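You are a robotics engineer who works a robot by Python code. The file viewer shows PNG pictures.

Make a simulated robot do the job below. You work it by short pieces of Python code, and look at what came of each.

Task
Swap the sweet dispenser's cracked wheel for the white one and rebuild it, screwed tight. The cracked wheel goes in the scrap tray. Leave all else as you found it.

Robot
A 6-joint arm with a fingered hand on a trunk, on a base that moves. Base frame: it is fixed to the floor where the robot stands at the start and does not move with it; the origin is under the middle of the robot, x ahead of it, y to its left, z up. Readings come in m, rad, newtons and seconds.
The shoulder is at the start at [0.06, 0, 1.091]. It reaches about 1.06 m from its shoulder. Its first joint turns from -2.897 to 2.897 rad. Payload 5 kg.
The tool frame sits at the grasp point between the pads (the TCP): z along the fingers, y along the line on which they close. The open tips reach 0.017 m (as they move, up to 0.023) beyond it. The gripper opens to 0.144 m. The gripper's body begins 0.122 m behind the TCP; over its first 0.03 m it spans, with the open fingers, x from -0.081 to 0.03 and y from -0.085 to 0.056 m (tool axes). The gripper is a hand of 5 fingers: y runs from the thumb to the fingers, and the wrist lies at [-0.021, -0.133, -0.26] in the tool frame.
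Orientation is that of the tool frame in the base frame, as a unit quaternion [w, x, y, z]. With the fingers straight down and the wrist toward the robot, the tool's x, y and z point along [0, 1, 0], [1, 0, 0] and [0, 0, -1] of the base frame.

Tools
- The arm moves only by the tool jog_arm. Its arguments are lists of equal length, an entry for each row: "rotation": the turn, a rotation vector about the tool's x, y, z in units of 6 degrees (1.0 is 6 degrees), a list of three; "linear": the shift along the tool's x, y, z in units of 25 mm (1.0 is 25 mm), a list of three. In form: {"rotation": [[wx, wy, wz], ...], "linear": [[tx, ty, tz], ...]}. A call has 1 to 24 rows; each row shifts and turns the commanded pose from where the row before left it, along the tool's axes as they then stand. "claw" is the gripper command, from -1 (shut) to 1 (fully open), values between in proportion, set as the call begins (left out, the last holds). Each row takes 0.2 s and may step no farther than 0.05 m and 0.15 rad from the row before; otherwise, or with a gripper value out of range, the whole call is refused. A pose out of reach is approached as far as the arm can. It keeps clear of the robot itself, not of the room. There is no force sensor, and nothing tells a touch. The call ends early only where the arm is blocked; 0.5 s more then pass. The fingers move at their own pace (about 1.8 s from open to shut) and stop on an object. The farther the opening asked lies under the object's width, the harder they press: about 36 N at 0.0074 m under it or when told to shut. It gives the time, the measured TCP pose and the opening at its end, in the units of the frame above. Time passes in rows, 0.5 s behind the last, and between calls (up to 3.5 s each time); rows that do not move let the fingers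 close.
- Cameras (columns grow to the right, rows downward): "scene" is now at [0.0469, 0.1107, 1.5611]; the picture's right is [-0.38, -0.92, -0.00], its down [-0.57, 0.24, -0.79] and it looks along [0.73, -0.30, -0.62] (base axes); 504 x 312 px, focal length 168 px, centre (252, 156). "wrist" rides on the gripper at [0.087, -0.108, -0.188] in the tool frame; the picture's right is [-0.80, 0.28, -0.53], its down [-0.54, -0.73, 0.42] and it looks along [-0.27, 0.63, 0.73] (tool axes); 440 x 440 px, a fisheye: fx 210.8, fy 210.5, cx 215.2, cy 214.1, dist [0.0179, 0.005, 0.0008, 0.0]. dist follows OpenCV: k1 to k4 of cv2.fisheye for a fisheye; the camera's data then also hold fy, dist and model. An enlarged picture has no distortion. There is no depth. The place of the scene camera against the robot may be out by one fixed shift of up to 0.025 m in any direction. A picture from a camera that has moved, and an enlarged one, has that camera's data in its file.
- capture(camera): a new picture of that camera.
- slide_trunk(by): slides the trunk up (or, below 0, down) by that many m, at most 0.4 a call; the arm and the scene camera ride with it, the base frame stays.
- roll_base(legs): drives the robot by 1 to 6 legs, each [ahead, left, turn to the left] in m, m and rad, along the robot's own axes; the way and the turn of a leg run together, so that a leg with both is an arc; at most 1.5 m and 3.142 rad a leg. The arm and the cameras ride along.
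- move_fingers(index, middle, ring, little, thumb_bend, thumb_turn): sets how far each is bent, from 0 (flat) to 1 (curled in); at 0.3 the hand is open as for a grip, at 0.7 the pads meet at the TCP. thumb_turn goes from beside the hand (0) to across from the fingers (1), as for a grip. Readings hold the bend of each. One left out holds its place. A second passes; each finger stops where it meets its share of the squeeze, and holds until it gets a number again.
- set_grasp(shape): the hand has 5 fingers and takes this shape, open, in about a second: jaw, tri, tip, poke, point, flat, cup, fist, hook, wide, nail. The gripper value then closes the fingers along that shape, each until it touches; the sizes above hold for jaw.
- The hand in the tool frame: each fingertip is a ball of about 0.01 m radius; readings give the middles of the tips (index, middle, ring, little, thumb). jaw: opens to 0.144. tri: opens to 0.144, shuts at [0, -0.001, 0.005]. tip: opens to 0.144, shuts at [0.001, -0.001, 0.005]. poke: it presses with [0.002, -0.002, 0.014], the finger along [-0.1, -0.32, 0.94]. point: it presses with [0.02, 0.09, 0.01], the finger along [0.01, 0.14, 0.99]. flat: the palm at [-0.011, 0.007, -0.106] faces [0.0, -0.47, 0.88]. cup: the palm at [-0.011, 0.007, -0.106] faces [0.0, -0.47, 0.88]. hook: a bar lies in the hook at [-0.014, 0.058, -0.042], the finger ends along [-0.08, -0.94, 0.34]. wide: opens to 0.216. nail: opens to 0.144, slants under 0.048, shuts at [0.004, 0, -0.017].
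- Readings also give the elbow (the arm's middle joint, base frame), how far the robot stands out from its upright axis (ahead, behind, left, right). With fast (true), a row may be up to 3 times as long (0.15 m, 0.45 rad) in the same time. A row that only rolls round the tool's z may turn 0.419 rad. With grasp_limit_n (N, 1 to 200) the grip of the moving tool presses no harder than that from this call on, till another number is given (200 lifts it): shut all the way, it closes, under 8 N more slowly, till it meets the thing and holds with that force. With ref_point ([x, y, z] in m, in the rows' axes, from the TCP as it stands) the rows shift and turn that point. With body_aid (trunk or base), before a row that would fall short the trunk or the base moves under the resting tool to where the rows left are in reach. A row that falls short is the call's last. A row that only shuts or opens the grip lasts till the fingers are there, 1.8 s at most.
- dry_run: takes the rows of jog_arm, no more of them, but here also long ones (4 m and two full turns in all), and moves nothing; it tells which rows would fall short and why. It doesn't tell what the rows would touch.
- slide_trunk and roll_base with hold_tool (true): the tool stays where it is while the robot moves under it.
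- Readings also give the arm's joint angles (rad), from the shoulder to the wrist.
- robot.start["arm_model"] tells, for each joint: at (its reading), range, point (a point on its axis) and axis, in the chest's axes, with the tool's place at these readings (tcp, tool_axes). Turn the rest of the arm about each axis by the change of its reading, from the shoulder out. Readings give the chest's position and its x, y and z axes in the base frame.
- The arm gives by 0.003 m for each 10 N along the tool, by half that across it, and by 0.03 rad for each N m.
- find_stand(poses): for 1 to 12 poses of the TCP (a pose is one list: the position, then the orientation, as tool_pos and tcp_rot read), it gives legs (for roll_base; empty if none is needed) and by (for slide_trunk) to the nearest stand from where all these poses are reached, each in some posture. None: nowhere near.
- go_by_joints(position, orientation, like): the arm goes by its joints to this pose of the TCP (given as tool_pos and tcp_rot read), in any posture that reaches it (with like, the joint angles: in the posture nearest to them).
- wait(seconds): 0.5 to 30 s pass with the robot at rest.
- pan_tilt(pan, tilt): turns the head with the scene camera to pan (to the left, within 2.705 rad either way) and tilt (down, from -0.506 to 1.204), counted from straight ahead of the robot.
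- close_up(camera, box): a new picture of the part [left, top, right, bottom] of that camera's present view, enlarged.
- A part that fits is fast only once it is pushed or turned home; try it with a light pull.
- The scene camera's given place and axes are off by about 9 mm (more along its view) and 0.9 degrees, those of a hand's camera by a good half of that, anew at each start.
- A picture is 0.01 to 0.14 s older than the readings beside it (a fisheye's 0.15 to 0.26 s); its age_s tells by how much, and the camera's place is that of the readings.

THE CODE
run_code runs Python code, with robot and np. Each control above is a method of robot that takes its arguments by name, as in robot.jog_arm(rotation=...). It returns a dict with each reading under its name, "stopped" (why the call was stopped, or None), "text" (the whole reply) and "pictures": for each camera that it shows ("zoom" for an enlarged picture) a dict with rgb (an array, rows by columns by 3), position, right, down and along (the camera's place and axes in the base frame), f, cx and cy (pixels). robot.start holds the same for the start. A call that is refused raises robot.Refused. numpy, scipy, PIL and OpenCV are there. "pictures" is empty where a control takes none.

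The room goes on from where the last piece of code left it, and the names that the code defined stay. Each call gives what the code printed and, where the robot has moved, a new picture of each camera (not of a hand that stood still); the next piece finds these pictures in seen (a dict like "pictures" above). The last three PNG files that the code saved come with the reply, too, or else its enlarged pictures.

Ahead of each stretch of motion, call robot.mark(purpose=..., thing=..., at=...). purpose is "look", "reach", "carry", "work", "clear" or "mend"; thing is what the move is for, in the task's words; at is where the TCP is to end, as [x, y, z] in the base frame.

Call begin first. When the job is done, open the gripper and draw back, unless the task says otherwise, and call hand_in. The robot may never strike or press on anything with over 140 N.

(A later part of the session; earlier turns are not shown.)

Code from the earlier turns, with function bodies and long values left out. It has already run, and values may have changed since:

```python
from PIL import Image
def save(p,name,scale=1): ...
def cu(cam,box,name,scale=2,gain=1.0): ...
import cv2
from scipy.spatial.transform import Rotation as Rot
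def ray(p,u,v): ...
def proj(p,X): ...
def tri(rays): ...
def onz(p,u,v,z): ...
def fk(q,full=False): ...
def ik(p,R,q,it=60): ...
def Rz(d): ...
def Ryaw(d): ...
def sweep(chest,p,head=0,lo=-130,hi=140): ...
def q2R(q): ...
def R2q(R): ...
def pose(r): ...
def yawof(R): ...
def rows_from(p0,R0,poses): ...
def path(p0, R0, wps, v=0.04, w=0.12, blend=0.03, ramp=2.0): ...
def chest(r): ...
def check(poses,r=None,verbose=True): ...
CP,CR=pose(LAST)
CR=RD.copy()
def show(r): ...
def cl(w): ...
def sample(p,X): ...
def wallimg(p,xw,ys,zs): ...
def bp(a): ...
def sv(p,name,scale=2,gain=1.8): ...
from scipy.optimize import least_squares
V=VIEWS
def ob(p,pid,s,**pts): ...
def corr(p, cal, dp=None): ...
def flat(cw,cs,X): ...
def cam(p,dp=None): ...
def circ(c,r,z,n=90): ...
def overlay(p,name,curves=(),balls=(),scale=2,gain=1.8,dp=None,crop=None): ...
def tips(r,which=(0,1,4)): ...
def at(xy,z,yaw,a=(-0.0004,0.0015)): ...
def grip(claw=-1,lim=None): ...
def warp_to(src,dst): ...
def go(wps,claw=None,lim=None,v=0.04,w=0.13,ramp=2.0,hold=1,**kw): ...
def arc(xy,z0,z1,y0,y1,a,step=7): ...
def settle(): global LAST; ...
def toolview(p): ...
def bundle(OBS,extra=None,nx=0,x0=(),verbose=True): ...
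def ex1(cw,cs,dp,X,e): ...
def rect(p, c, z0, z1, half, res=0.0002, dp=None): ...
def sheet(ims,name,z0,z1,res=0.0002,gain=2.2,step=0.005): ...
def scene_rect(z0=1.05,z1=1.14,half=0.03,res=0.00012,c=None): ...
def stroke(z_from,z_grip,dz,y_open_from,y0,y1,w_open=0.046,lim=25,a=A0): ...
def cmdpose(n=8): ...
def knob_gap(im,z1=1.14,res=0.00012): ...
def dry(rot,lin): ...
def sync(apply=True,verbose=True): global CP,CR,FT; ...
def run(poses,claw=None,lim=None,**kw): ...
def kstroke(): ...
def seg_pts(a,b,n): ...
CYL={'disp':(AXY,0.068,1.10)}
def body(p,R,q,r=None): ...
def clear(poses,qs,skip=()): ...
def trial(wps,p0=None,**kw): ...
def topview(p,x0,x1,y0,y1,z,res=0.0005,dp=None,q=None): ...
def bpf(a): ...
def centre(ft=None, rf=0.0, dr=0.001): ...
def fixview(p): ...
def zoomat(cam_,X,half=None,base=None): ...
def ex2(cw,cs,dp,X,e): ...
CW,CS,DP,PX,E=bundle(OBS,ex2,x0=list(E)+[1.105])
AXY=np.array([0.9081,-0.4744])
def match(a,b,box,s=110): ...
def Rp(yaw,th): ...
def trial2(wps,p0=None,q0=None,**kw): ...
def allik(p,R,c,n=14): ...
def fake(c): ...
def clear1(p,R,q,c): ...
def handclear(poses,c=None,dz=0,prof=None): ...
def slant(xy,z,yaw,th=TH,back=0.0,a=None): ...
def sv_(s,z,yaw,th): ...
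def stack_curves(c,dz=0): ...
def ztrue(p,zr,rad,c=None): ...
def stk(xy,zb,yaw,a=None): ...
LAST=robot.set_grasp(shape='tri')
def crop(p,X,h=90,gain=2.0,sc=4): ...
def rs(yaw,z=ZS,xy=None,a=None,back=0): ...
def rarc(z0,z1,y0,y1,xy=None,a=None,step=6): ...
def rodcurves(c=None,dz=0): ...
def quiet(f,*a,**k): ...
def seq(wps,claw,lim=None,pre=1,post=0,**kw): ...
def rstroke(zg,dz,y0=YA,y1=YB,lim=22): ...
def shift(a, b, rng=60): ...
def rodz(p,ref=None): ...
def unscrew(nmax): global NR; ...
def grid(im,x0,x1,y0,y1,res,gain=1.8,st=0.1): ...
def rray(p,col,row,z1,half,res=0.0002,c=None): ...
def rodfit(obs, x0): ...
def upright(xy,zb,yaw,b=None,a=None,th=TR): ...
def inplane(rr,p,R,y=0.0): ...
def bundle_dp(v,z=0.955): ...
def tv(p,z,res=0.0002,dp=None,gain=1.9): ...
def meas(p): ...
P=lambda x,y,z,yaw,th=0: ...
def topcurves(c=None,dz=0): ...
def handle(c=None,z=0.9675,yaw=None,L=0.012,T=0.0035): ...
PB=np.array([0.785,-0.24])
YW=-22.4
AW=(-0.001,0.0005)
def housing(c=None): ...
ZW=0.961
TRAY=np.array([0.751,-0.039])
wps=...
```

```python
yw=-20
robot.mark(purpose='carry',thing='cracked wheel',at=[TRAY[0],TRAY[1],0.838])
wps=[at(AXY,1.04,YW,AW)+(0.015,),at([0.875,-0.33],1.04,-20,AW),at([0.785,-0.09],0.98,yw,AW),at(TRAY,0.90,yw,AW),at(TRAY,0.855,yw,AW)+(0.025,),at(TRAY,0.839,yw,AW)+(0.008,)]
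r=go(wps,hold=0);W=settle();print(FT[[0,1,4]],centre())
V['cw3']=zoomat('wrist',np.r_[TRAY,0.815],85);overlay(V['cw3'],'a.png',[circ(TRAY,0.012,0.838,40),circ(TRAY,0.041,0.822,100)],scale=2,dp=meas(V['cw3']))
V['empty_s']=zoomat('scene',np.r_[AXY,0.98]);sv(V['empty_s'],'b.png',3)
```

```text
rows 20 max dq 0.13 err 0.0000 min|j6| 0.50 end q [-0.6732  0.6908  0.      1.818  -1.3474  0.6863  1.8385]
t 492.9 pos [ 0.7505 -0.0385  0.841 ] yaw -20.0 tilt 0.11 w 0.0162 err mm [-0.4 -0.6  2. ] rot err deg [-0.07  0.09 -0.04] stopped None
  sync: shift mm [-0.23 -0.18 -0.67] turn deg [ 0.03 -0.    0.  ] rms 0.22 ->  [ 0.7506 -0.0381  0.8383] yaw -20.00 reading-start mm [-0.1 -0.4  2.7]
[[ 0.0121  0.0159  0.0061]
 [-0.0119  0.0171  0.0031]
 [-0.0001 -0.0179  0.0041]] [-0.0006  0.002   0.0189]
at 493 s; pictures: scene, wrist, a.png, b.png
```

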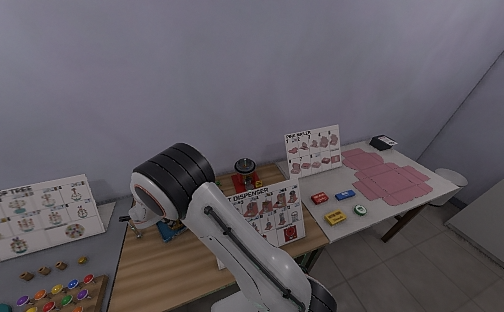

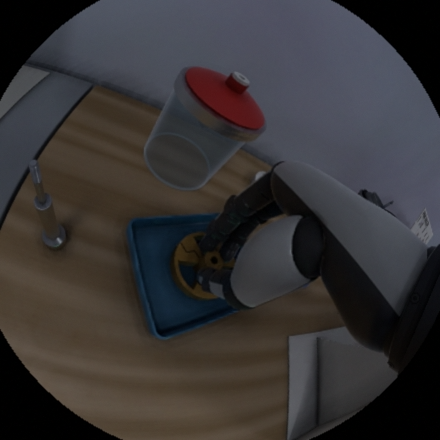

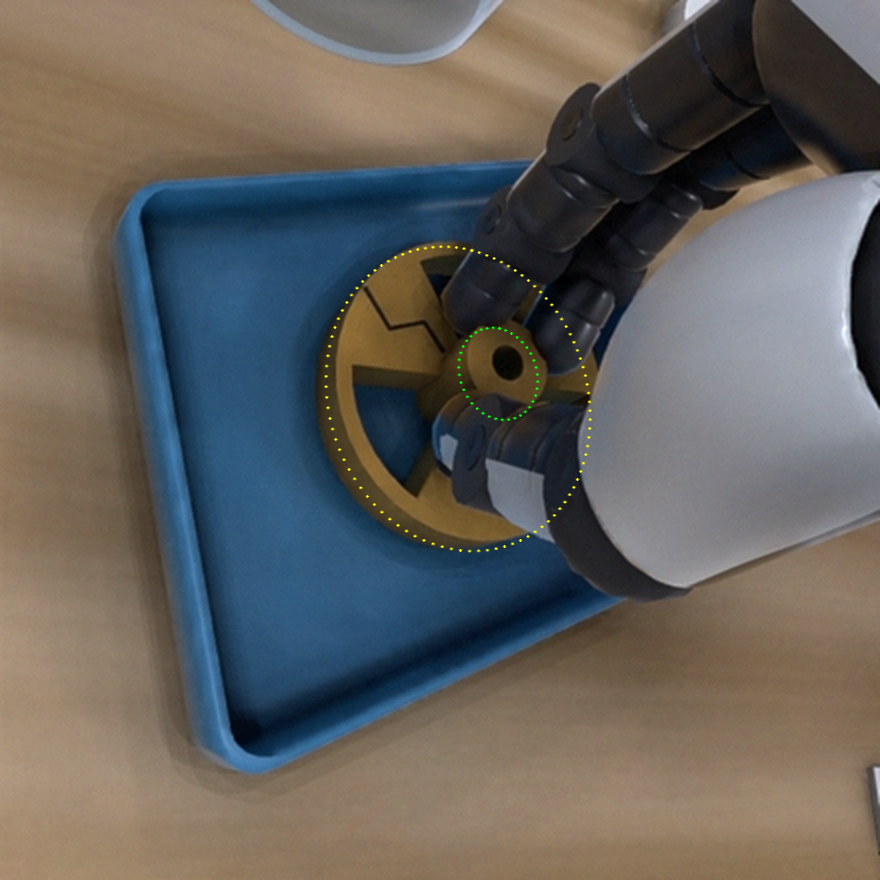

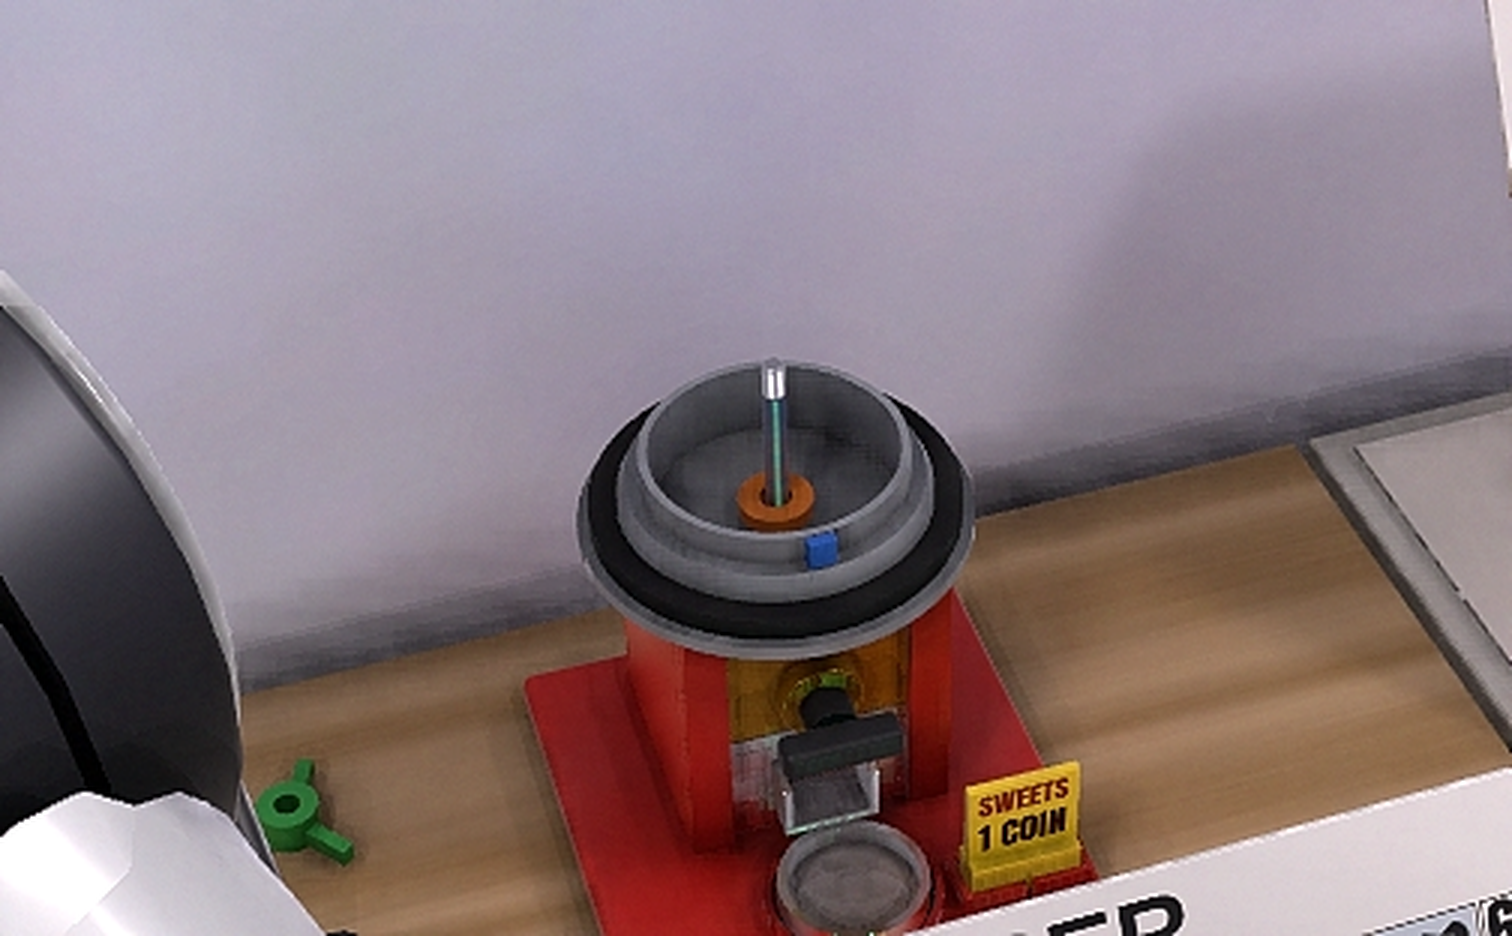

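```python
robot.mark(purpose='clear',thing='cracked wheel',at=[TRAY[0],TRAY[1],0.89])
r=grip(cl(0.036))
WW=PX['hub'][:2];YWW=-20
robot.mark(purpose='reach',thing='white wheel',at=[WW[0],WW[1],0.835])
wps=[at(TRAY,0.885,-20,AW)+(0.025,),at([0.80,-0.14],0.915,-20,AW),at(WW+[-0.02,0],0.90,YWW,AW),at(WW,0.865,YWW,AW)+(0.02,)]
print(trial(wps))
r=go(wps,hold=0);W=settle();print(FT[[0,1,4]])
def wheelc(c,zb): return [circ(c,0.0045,zb+0.0315,20),circ(c,0.012,zb+0.0315,40),circ(c,0.041,zb+0.0157,100)]
V['ww1']=zoomat('wrist',np.r_[WW,0.825],55);overlay(V['ww1'],'a.png',wheelc(WW,0.801),scale=2,dp=meas(V['ww1']))
V['ww1s']=zoomat('scene',np.r_[0.83,-0.1,0.82]);sv(V['ww1s'],'b.png',2)
```

```text
t 494.9 pos [ 0.7506 -0.0386  0.8414] yaw -20.0 tilt 0.11 w 0.0372 err mm [-0.  -0.5  3.1] rot err deg [-0.09  0.1  -0.05] stopped None
  sync: shift mm [0.04 0.02 0.01] turn deg [-0.  0. -0.] rms 0.24 ->  [ 0.7507 -0.038   0.8383] yaw -20.00 reading-start mm [-0.1 -0.6  3.1]
('rows 11 dq 0.11 err 0.0000 j6 0.54', {'card': 0.08, 'wall': 0.062, 'disp': 0.13, 'stack': 0.066, 'rod': 0.193, 'rodpark': 0.102, 'ring': 0.116}, array([-0.29,  0.82,  0.  ,  1.48, -1.07,  0.54,  1.28]))
rows 11 max dq 0.11 err 0.0000 min|j6| 0.54 end q [-0.2944  0.8247  0.      1.4821 -1.0684  0.5374  1.2793]
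t 497.6 pos [ 0.926  -0.1892  0.8661] yaw -20.0 tilt 0.26 w 0.0377 err mm [-0.1 -1.3  1.1] rot err deg [-0.04  0.25 -0.04] stopped None
  sync: shift mm [0.05 0.03 0.33] turn deg [-0.03  0.01  0.01] rms 0.27 ->  [ 0.9262 -0.1879  0.8653] yaw -19.99 reading-start mm [-0.2 -1.3  0.8]
[[ 0.0121  0.0281  0.0051]
 [-0.0121  0.028   0.0051]
 [ 0.     -0.029   0.0043]]
at 498 s; pictures: scene, wrist, a.png, b.png
```

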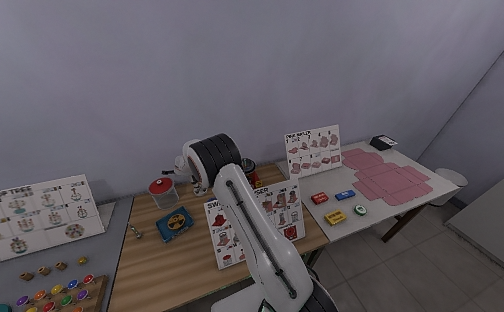

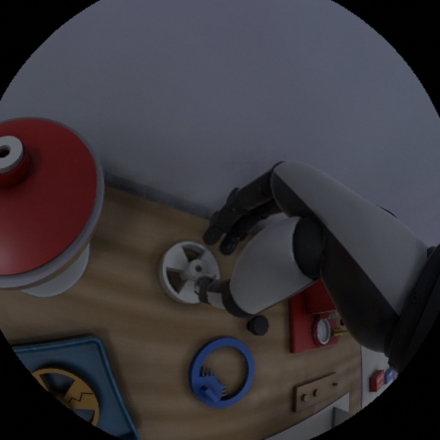

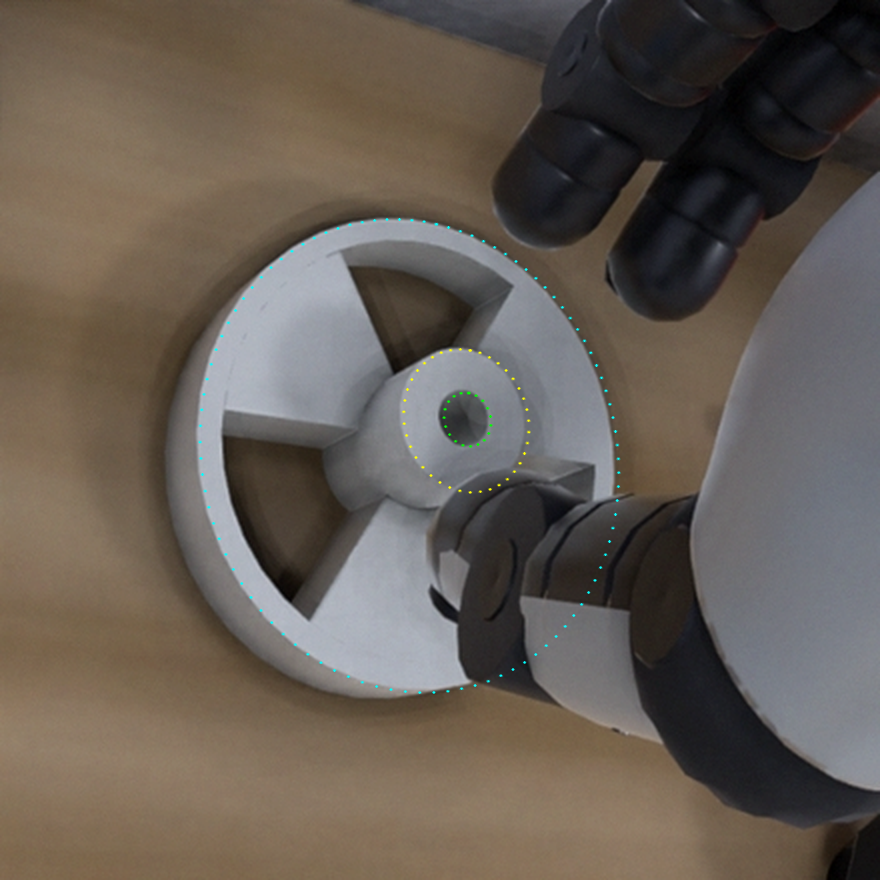

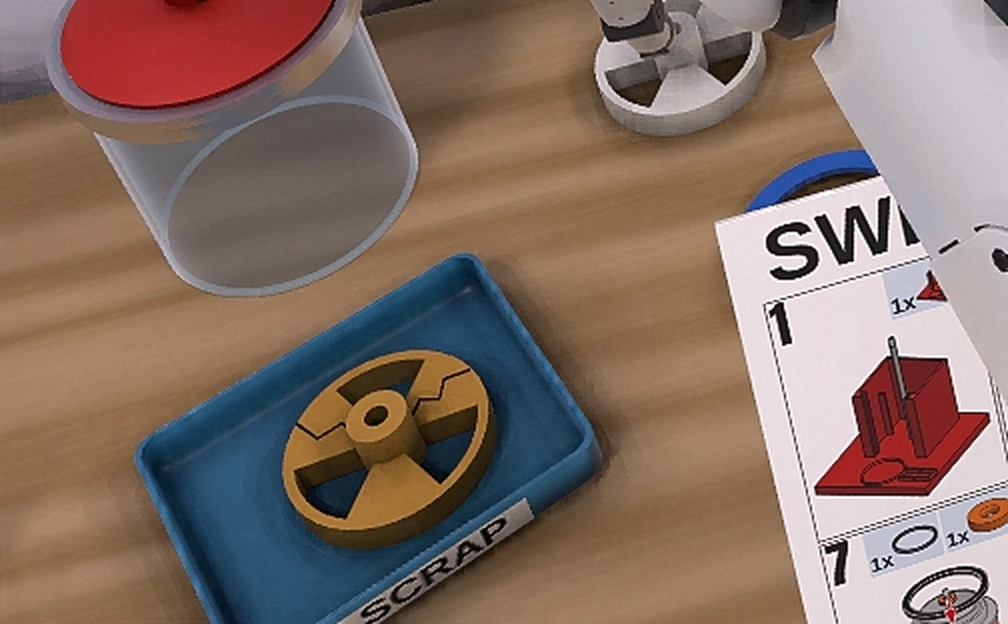

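```python
r=go([at(WW,0.8348,YWW,AW)],v=0.012,hold=0)
r=grip(-1,12);W=settle();sync();print(FT[[0,1,4]],centre())
V['ww2']=zoomat('wrist',np.r_[WW,0.825],50);WW_GRIP=(CP.copy(),CR.copy(),pose(LAST),FT.copy())
ok=centre()[2]<0.0205
print('gripped',ok)
if ok:
    robot.mark(purpose='carry',thing='white wheel',at=[AXY[0],AXY[1],0.963])
    wps=[at(WW,0.87,YWW,AW)+(0.018,),at([0.92,-0.25],1.0,YWW,AW),at([0.912,-0.38],1.05,YW,AW),at(AXY,1.045,YW,AW),at(AXY,1.031,YW,AW)+(0.01,)]
    print(trial(wps))
    r=go(wps,hold=0);W=settle();print(FT[[0,1,4]],centre())
    V['ww3']=zoomat('wrist',np.r_[AXY,0.99],60);V['ww3s']=zoomat('scene',np.r_[AXY,0.98])
    overlay(V['ww3'],'b.png',housing()[3:]+wheelc(AXY,0.9975),scale=2,dp=meas(V['ww3']))
    overlay(V['ww3s'],'c.png',housing()[3:]+wheelc(AXY,0.9975),scale=3)
overlay(V['ww2'],'a.png',wheelc(WW,0.801),scale=2,dp=meas(V['ww2']))
```

```text
rows 4 max dq 0.03 err 0.0000 min|j6| 0.51 end q [-0.2942  0.8743  0.      1.4777 -1.1388  0.5078  1.3734]
t 499.4 pos [ 0.9264 -0.1868  0.8348] yaw -20.0 tilt 0.11 w 0.0377 err mm [0.3 1.1 0. ] rot err deg [-0.07  0.09 -0.04] stopped None
  sync: shift mm [ 0.1   0.02 -0.06] turn deg [-0.02 -0.02  0.01] rms 0.26 ->  [ 0.9262 -0.1879  0.8347] yaw -19.99 reading-start mm [0.2 1.1 0.1]
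t 500.9 pos [ 0.9265 -0.1867  0.835 ] yaw -20.0 tilt 0.11 w 0.0155 err mm [0.3 1.2 0.3] rot err deg [-0.05  0.11 -0.05] stopped None
  sync: shift mm [-0.12 -0.02  0.11] turn deg [-0. -0. -0.] rms 0.25 ->  [ 0.9261 -0.1879  0.8348] yaw -19.99 reading-start mm [0.4 1.2 0.2]
  sync: shift mm [-0.02 -0.03 -0.01] turn deg [ 0.    0.   -0.01] rms 0.26 ->  [ 0.9261 -0.188   0.8348] yaw -20.00 reading-start mm [0.3 1.2 0.1]
[[ 0.012   0.0169  0.0061]
 [-0.0121  0.0162  0.0051]
 [-0.     -0.0191  0.0041]] [0.0004 0.0013 0.0194]
gripped True
('rows 14 dq 0.12 err 0.0000 j6 0.52', {'card': 0.105, 'wall': 0.062, 'disp': 0.116, 'stack': 0.046, 'rod': 0.112, 'rodpark': 0.205, 'ring': 0.097}, array([ 0.18,  0.49,  0.  ,  1.58, -0.43,  0.53,  0.3 ]))
rows 14 max dq 0.12 err 0.0000 min|j6| 0.52 end q [ 0.1759  0.4927  0.      1.5757 -0.4256  0.5254  0.3025]
t 505.2 pos [ 0.9064 -0.4738  1.0314] yaw -22.3 tilt 0.11 w 0.0144 err mm [-1.6 -0.5  0.4] rot err deg [-0.06  0.1   0.07] stopped None
  sync: shift mm [-0.35  0.    0.07] turn deg [-0.03  0.02 -0.01] rms 0.23 ->  [ 0.9077 -0.4733  1.0311] yaw -22.41 reading-start mm [-1.3 -0.5  0.3]
[[ 0.0119  0.0169  0.0059]
 [-0.013   0.0161  0.0049]
 [ 0.0001 -0.0182  0.0039]] [-0.0001  0.002   0.0191]
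at 506 s; pictures: scene, wrist, b.png, c.png, a.png
```

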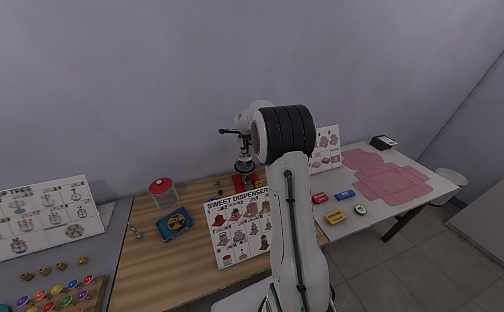

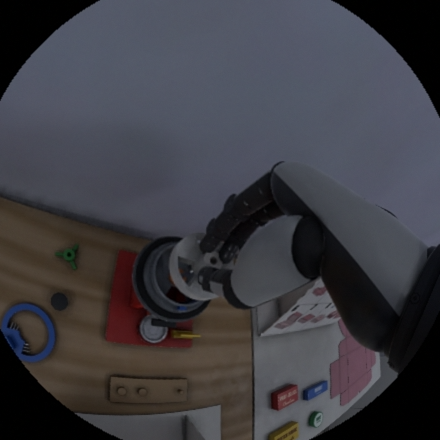

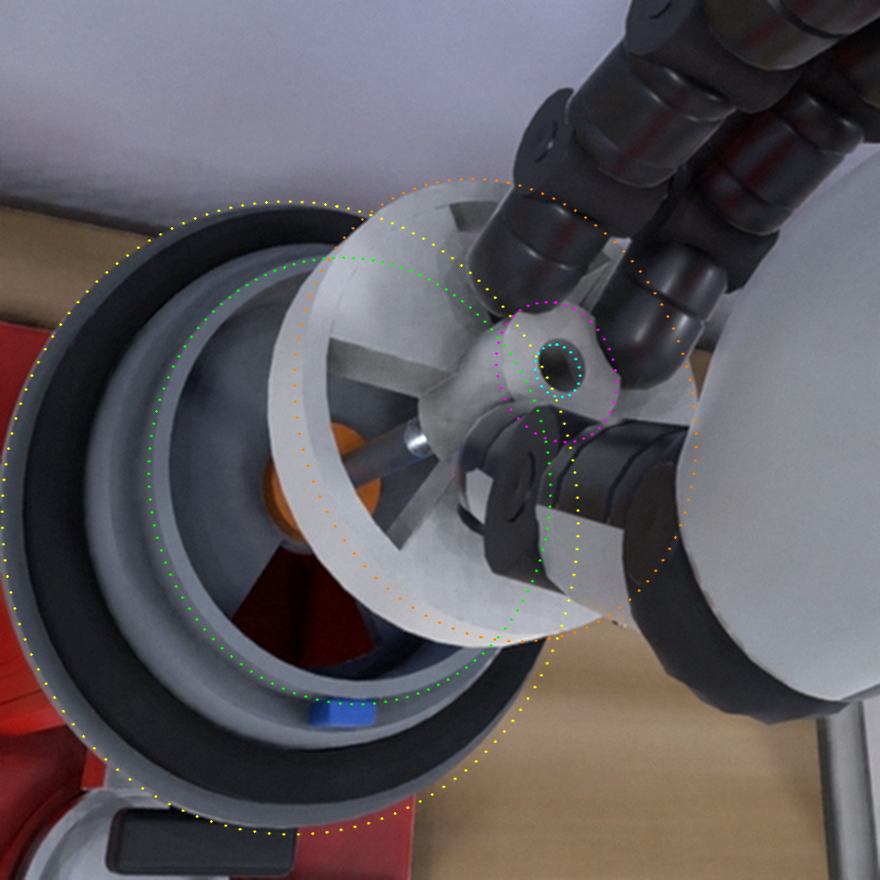

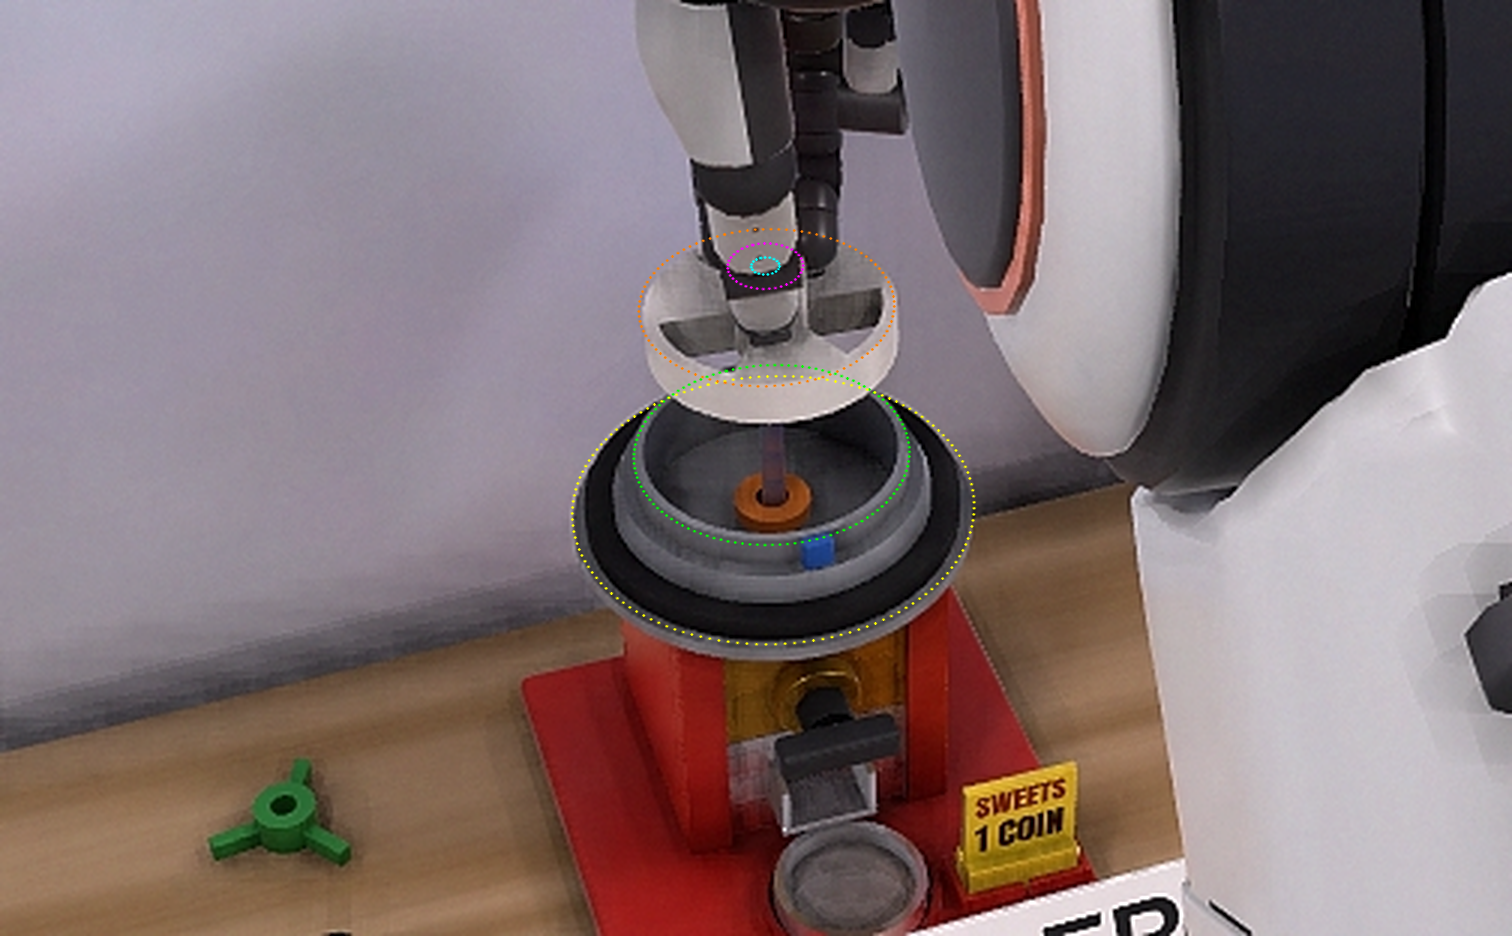

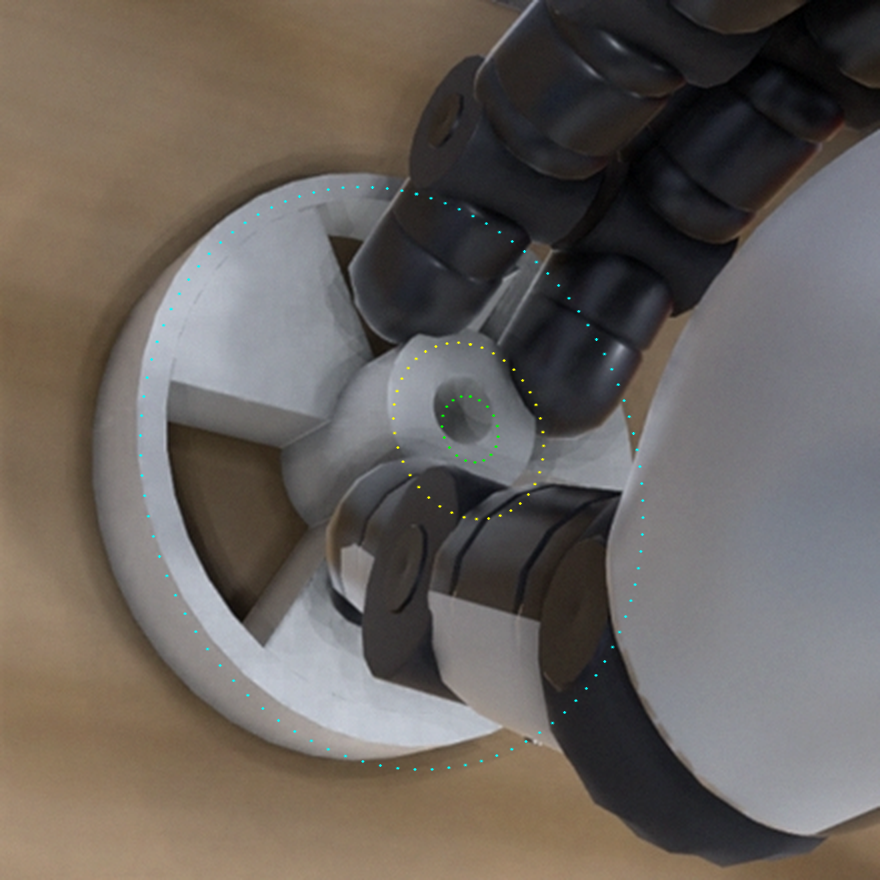

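```python
from scipy.ndimage import map_coordinates
def frame(x):
    # object pose: origin x[:3], tilt (about base x,y) x[3:5], yaw x[5]
    return np.array(x[:3]),Rot.from_rotvec([x[3],x[4],0]).as_matrix()@Rz(np.degrees(x[5]) if len(x)>5 else 0)
def cpts(r,z,a):
    a=np.radians(a);return np.stack([r*np.cos(a),r*np.sin(a),np.full(len(a),z)],1),np.stack([-np.sin(a),np.cos(a),0*a],1)
def arcs(*rs,step=3): return np.concatenate([np.arange(a,b+1e-6,step) for a,b in rs])
def grad_img(p):
    if 'G' not in p: p['G']=cv2.GaussianBlur(np.asarray(p['rgb']).astype(np.float32),(0,0),0.8)
    return p['G']
def search(p,q,X,T,rng,pol=0):
    uv=proj(q,X);t=proj(q,X+T*1e-4)-uv;t/=np.linalg.norm(t,axis=1)[:,None];n=np.stack([t[:,1],-t[:,0]],1)
    s=np.arange(-rng-1,rng+1.01,0.25);G=grad_img(p);I=0
    for k in (-1.5,0,1.5):
        U=uv[:,None]+n[:,None]*s[None,:,None]+t[:,None]*k-0.5
        I=I+np.stack([map_coordinates(G[...,c],[U[...,1],U[...,0]],order=1,mode='nearest') for c in range(3)],-1)/3
    D=I[:,4:]-I[:,:-4];ss=s[2:-2]
    g=np.linalg.norm(D,axis=2)
    if pol: g=g*(np.sign(D.sum(2))==pol)
    i=g.argmax(1);ok=(i>0)&(i<g.shape[1]-1)&(g.max(1)>2.0)
    return uv+n*ss[i][:,None],n,ok
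def efit(items,x0,free,prior=None,rngs=(8,4,2.5,2),verbose=True):
    # items: (picture, camera(x), model(x)->(points,tangents), polarity, weight)
    x=np.array(x0,float);free=list(free)
    for rng in rngs:
        obs=[search(p,cf(x),*mf(x),rng,pol) for p,cf,mf,pol,w in items]
        def f(y,parts=False):
            xx=x.copy();xx[free]=y;out=[]
            for (p,cf,mf,pol,w),(uv,n,ok) in zip(items,obs):
                out.append(w*((proj(cf(xx),mf(xx)[0])-uv)*n).sum(1)[ok])
            if parts: return out
            if prior is not None: out.append(prior(xx))
            return np.concatenate(out)
        s=least_squares(f,x[free],loss='cauchy',f_scale=max(0.5,rng/4),x_scale=1e-3);x[free]=s.x
    if verbose:
        print(' fit',[('%d:%.2f/%.2f'%(len(r),np.median(r),np.median(np.abs(r))) if len(r) else '-') for r in f(s.x,True)])
    return x
def C_(r,z,ang,pose_of):
    def m(x):
        o,R=pose_of(x);rr=r(x) if callable(r) else r;zz=z(x) if callable(z) else z
        P_,T_=cpts(rr,zz,ang);return o+P_@R.T,T_@R.T
    return m
def draw(p,q,curves,name,scale=2,gain=1.8):
    im=np.clip(np.asarray(p['rgb']).astype(float)*gain,0,255).astype(np.uint8)
    im=np.array(Image.fromarray(im).resize((int(im.shape[1]*scale),int(im.shape[0]*scale)),Image.LANCZOS))
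    cols=[(0,255,0),(255,255,0),(0,255,255),(255,0,255),(255,128,0),(255,0,0)]
    for i,c in enumerate(curves):
        for a in proj(q,c)*scale-0.5:
            if np.abs(a).max()<5000: cv2.circle(im,(int(a[0]*8),int(a[1]*8)),7,cols[i%6],-1,cv2.LINE_AA,3)
    if name: Image.fromarray(im).save(name)
    return im
def azi(p,uvs,c,z,scale=2,dp=None):
    q=cam(p,dp);out=[]
    for u,v in uvs:
        X=onz(q,u/scale,v/scale,z);out.append((round(np.degrees(np.arctan2(X[1]-c[1],X[0]-c[0]))),round(1000*np.linalg.norm(X[:2]-c),1)))
    return out
# wheel sizes from the picture on the table
p=V['ww1'];q=cam(p,meas(p));po=lambda x:frame(np.r_[x[:3],0,0])
items=[(p,lambda x:q,C_(0.041,0.0157,arcs((-110,60)),po),0,1),
       (p,lambda x:q,C_(0.041,lambda x:x[3],arcs((75,175)),po),0,1),
       (p,lambda x:q,C_(lambda x:x[4],0.0157,arcs((95,145)),po),0,1),
       (p,lambda x:q,C_(lambda x:x[5],lambda x:x[6],arcs((-60,60),step=6),po),0,1),
       (p,lambda x:q,C_(lambda x:x[7],lambda x:x[6],arcs((0,350),step=12),po),0,1)]
xw=efit(items,[WW[0],WW[1],0.801,0,0.0365,0.012,0.0315,0.0048],range(8),rngs=(3,2,2));print(xw)
draw(p,q,[m(xw)[0] for _,_,m,_,_ in items],'a.png')
p=V['cw0']
print(azi(p,[(243,400),(300,590),(420,641),(410,213),(590,420)],AXY,0.951,dp=meas(p)))
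print(azi(p,[(216,400),(285,600),(420,665),(410,188),(632,420)],AXY,0.951,dp=meas(p)))
print(azi(p,[(135,430),(230,660),(400,719),(370,177)],AXY,0.9315,dp=meas(p)))
print(azi(p,[(68,430),(180,715),(380,780),(330,139)],AXY,0.9315,dp=meas(p)))
print(azi(p,[(39,450),(165,745),(380,805),(330,130)],AXY,0.924,dp=meas(p)))
```

```text
fit ['53:-0.02/0.03', '34:-0.01/0.23', '17:-0.04/0.04', '20:0.04/0.05', '30:0.02/0.12']
[ 0.9268 -0.1889  0.7997  0.0001  0.0367  0.012   0.0316  0.0047]
[(92, np.float64(39.9)), (141, np.float64(42.6)), (175, np.float64(41.1)), (10, np.float64(40.9)), (-87, np.float64(35.3))]
[(92, np.float64(44.9)), (140, np.float64(45.6)), (176, np.float64(45.0)), (9, np.float64(46.4)), (-87, np.float64(46.1))]
[(94, np.float64(53.5)), (143, np.float64(53.2)), (-178, np.float64(52.7)), (8, np.float64(56.1))]
[(94, np.float64(65.5)), (142, np.float64(65.1)), (179, np.float64(62.6)), (16, np.float64(65.2))]
[(96, np.float64(68.7)), (144, np.float64(68.4)), (-178, np.float64(66.7)), (12, np.float64(70.2))]
at 506 s; pictures: a.png
```

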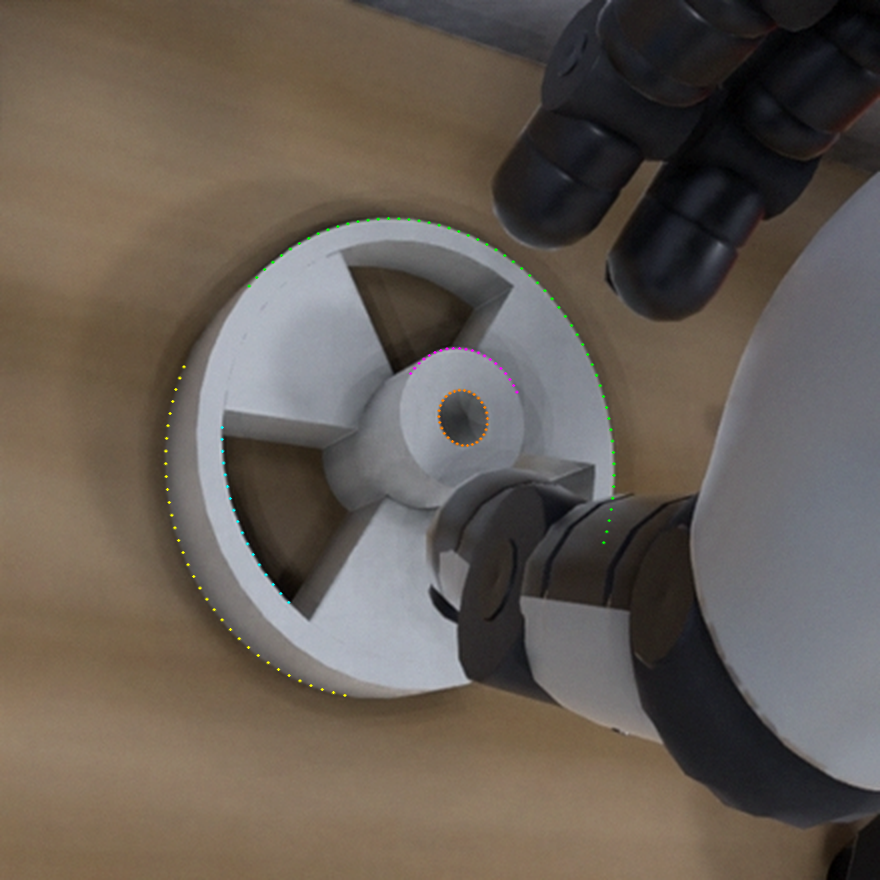

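```python
WR=['cw0','cw1','cw2','ww3','st0','br0']
SC=['cw0s','empty_s']
def viewaz(p):
    o=cam(p)['position'];return np.degrees(np.arctan2(o[1]-AXY[1],o[0]-AXY[0]))%360
fixed=lambda x:(np.r_[AXY,0],np.eye(3))
x0=[0.0425,0.951,0.0535,0.9315,0.0645,0.9315,0.068,0.922,0.003]
items=[];n0=len(x0)
for k in WR+SC:
    p=V[k];i=len(x0);m0=meas(p)[:3] if k in WR else np.zeros(3);x0+=list(m0)
    cf=(lambda p,i:lambda x:cam(p,np.r_[x[i:i+3],0,0,0]))(p,i);az=viewaz(p)
    sp=(-75,55) if k in WR else (-75,75)
    if k not in('st0','br0'): items.append((p,cf,C_(lambda x:x[0],lambda x:x[1],arcs((az-55,az+45),step=4),fixed),0,1))
    items.append((p,cf,C_(lambda x:x[2],lambda x:x[3],arcs((az-65,az+55),step=4),fixed),0,1))
    items.append((p,cf,C_(lambda x:x[4],lambda x:x[5],arcs((az-85,az+55),step=4),fixed),0,1))
    items.append((p,cf,C_(lambda x:x[6],lambda x:x[7],arcs((az-60,az+25),step=4),fixed),0,1))
    if k in('cw0','cw1','st0'): items.append((p,cf,C_(lambda x:x[8],0.9885,arcs((0,340),step=20),fixed),0,1))
x0=np.array(x0)
xh=efit(items,x0,range(len(x0)),prior=lambda x:(x[n0:]-x0[n0:])/0.001,rngs=(6,4,2.5,2))
print(xh[:n0]);print(np.round((xh[n0:]).reshape(-1,3)*1000,1));print(np.round((x0[n0:]).reshape(-1,3)*1000,1))
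ims=[]
for k in('cw0','ww3'):
    it=[t for t in items if t[0] is V[k]];ims.append(draw(V[k],it[0][1](xh),[t[2](xh)[0] for t in it],None))
Image.fromarray(np.hstack(ims)).save('a.png')
it=[t for t in items if t[0] is V['empty_s']];draw(V['empty_s'],it[0][1](xh),[t[2](xh)[0] for t in it]+[circ(AXY,0.003,0.9885,12)],'b.png',3);
```

```text
fit ['26:-0.00/0.13', '31:-0.00/0.23', '34:-0.00/0.18', '22:-0.00/0.23', '17:-0.20/0.46', '26:0.00/0.01', '31:-0.01/0.25', '28:0.00/0.23', '9:-0.27/0.27', '15:0.11/0.31', '26:0.00/0.12', '31:0.02/0.25', '35:-0.00/0.19', '14:-0.02/0.12', '26:-0.00/0.02', '31:-0.01/0.22', '35:-0.02/0.23', '17:0.21/0.25', '31:0.00/0.04', '20:0.05/0.25', '4:-0.13/0.26', '17:0.05/0.71', '30:0.04/0.22', '35:-0.02/0.22', '22:0.01/0.03', '26:-0.11/0.48', '31:0.00/0.00', '36:-0.03/0.03', '17:-0.00/0.24', '26:0.00/0.23', '31:-0.01/0.23', '36:-0.04/0.04', '19:-0.01/0.02']
[0.0427 0.9537 0.0531 0.9328 0.0635 0.926  0.0675 0.9209 0.004 ]
[[ 0.2  0.8  4.3]
 [-0.9 -0.1  4.2]
 [-0.7 -0.3  2.7]
 [-1.8 -0.7  0.3]
 [-4.1 -1.   4.7]
 [-0.1  0.   0.9]
 [ 0.4 -0.4  0.4]
 [ 0.3 -0.4  0.4]]
[[ 1.1  1.2  2.4]
 [ 0.4 -0.4  1.7]
 [-0.  -0.2  0.3]
 [-1.3 -0.4  0.3]
 [-1.9  0.6  0.9]
 [ 1.2  0.8  0.2]
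 [ 0.   0.   0. ]
 [ 0.   0.   0. ]]
at 506 s; pictures: a.png, b.png
```

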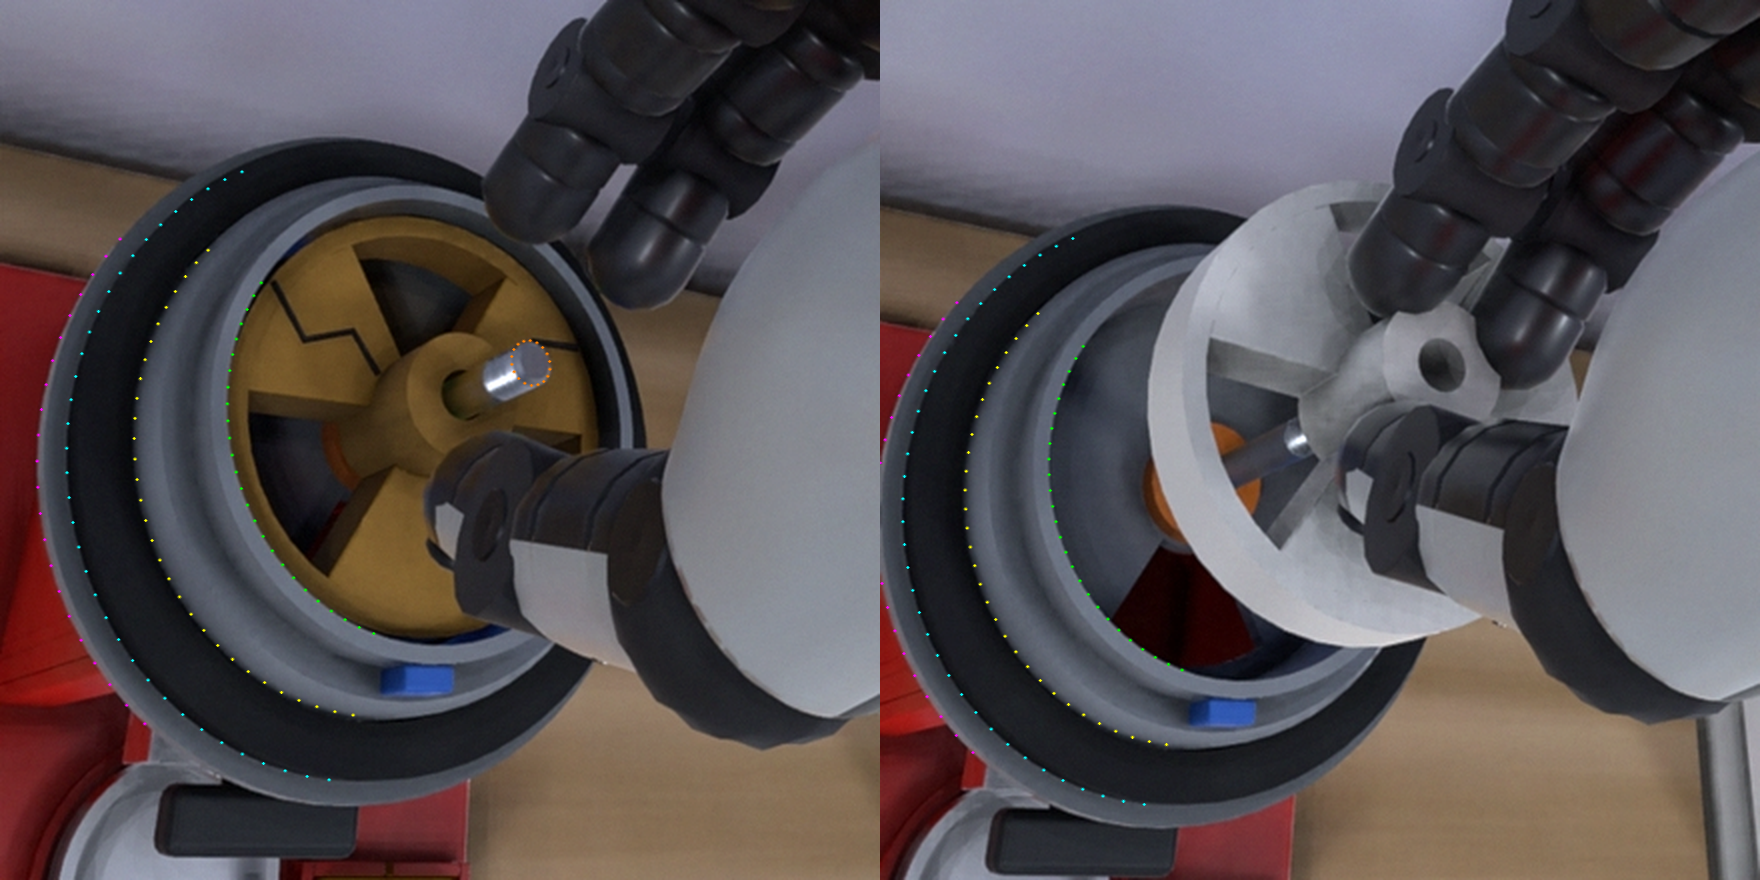

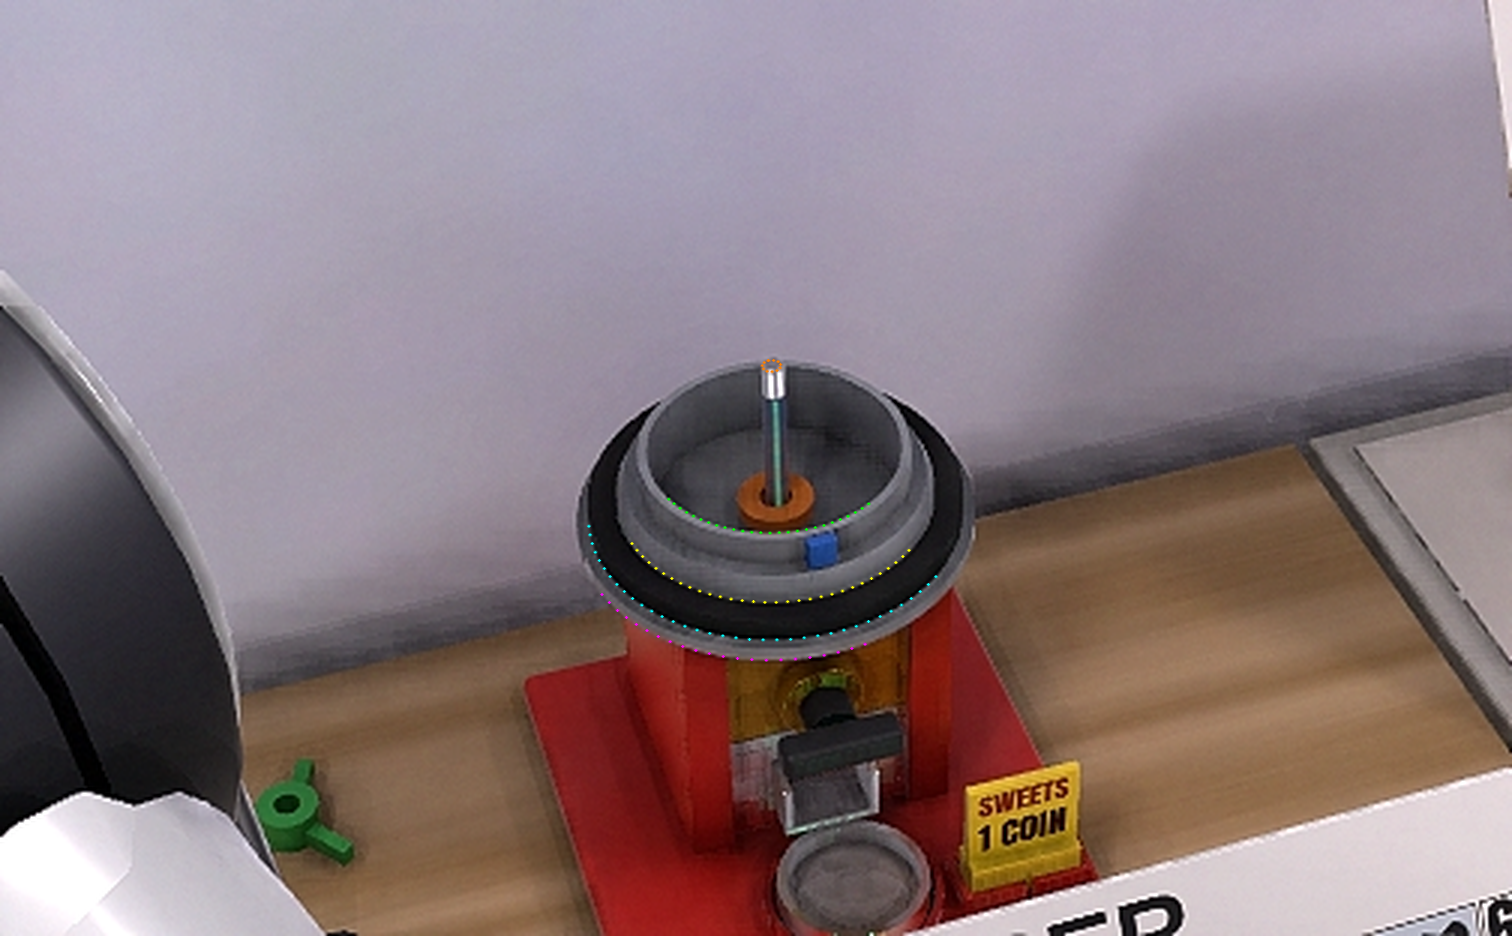

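```python
HM=xh[:8].copy()
def housefit(p,hide=(),verbose=True,rim=True,d0=None):
    az=viewaz(p);w=p['cam']=='wrist';m0=meas(p)[:3] if w else np.array([0.0004,-0.0004,0.0004])
    if d0 is not None:m0=d0
    cf=lambda x:cam(p,np.r_[x[:3],0,0,0])
    it=[(p,cf,C_(HM[2],HM[3],arcs((az-65,az+55),step=3),fixed),0,1),(p,cf,C_(HM[4],HM[5],arcs((az-85,az+55),step=3),fixed),0,1),(p,cf,C_(HM[6],HM[7],arcs((az-60,az+25),step=3),fixed),0,1)]
    if rim: it.append((p,cf,C_(HM[0],HM[1],arcs((az-55,az+45),step=3),fixed),0,1))
    x=efit(it,m0,range(3),prior=lambda x:(x-m0)/(0.001 if w else 0.0004),rngs=(6,3,2),verbose=verbose)
    return cam(p,np.r_[x,0,0,0]),x
def wheelfit(pw,ps,x0,name=None):
    qw,dw=housefit(pw);qs,ds=housefit(ps);print(' cam shifts',np.round(dw*1000,1),np.round(ds*1000,1),'reading',np.round(meas(pw)[:3]*1000,1))
    po=lambda x:frame(x[:5]);az=viewaz(pw);azs=viewaz(ps)
    it=[(pw,lambda x:qw,C_(0.041,0.0,arcs((az-45,az+70)),po),0,1),
        (pw,lambda x:qw,C_(0.041,0.0157,arcs((az-118,az-72)),po),0,1),
        (pw,lambda x:qw,C_(0.0367,0.0157,arcs((az-22,az+18)),po),0,1),
        (pw,lambda x:qw,C_(0.0047,0.0316,arcs((0,350),step=12),po),0,1),
        (ps,lambda x:qs,C_(0.041,0.0,arcs((azs-80,azs+80)),po),0,1),
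        (ps,lambda x:qs,C_(0.041,0.0157,arcs((azs-140,azs-95),(azs+95,azs+130)),po),0,1)]
    x=efit(it,x0,range(5),rngs=(6,4,2.5,2))
    if name:
        a=draw(pw,qw,[t[2](x)[0] for t in it[:4]],None);b=draw(ps,qs,[t[2](x)[0] for t in it[4:]],None,3)[:880,330:1210]
        Image.fromarray(np.hstack([a,b])).save(name)
    o,R=frame(x[:5]);print(' bottom off axis mm',np.round((o[:2]-AXY)*1000,2),'z %.4f'%o[2],'tilt deg',np.round(np.degrees(x[3:5]),2))
    return x,dw
xc,dc=wheelfit(V['cw2'],V['cw2s'],[AXY[0],AXY[1],0.981,0,0],'a.png')
xw3,dw3=wheelfit(V['ww3'],V['ww3s'],[AXY[0]-0.002,AXY[1]-0.001,0.9975,0,0.08],'b.png')
```

```text
fit ['41:-0.01/0.19', '46:0.01/0.16', '18:0.02/0.16', '34:-0.04/0.20']
 fit ['41:0.01/0.02', '47:-0.01/0.02', '22:-0.01/0.02', '34:-0.02/0.03']
 cam shifts [-0.7 -0.3  2.7] [ 0.3 -0.5  0.3] reading [-0.  -0.2  0.3]
 fit ['39:0.01/0.03', '15:-0.01/0.24', '14:0.23/0.23', '30:-0.01/0.01', '54:-0.23/0.24', '28:-0.04/0.04']
 bottom off axis mm [ 0.53 -1.1 ] z 0.9819 tilt deg [0.63 1.56]
 fit ['41:-0.01/0.24', '46:0.01/0.25', '22:0.02/0.23', '34:-0.02/0.23']
 fit ['41:0.00/0.01', '47:-0.01/0.01', '23:-0.01/0.01', '34:-0.01/0.13']
 cam shifts [-1.8 -0.7  0.3] [ 0.4 -0.4  0.3] reading [-1.3 -0.4  0.3]
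 fit ['39:-0.01/0.24', '14:-0.50/0.50', '14:-0.26/0.26', '30:-0.13/0.25', '54:-0.24/0.24', '25:-0.01/0.25']
 bottom off axis mm [-0.27 -1.96] z 0.9972 tilt deg [-0.9   1.84]
at 506 s; pictures: a.png, b.png
```

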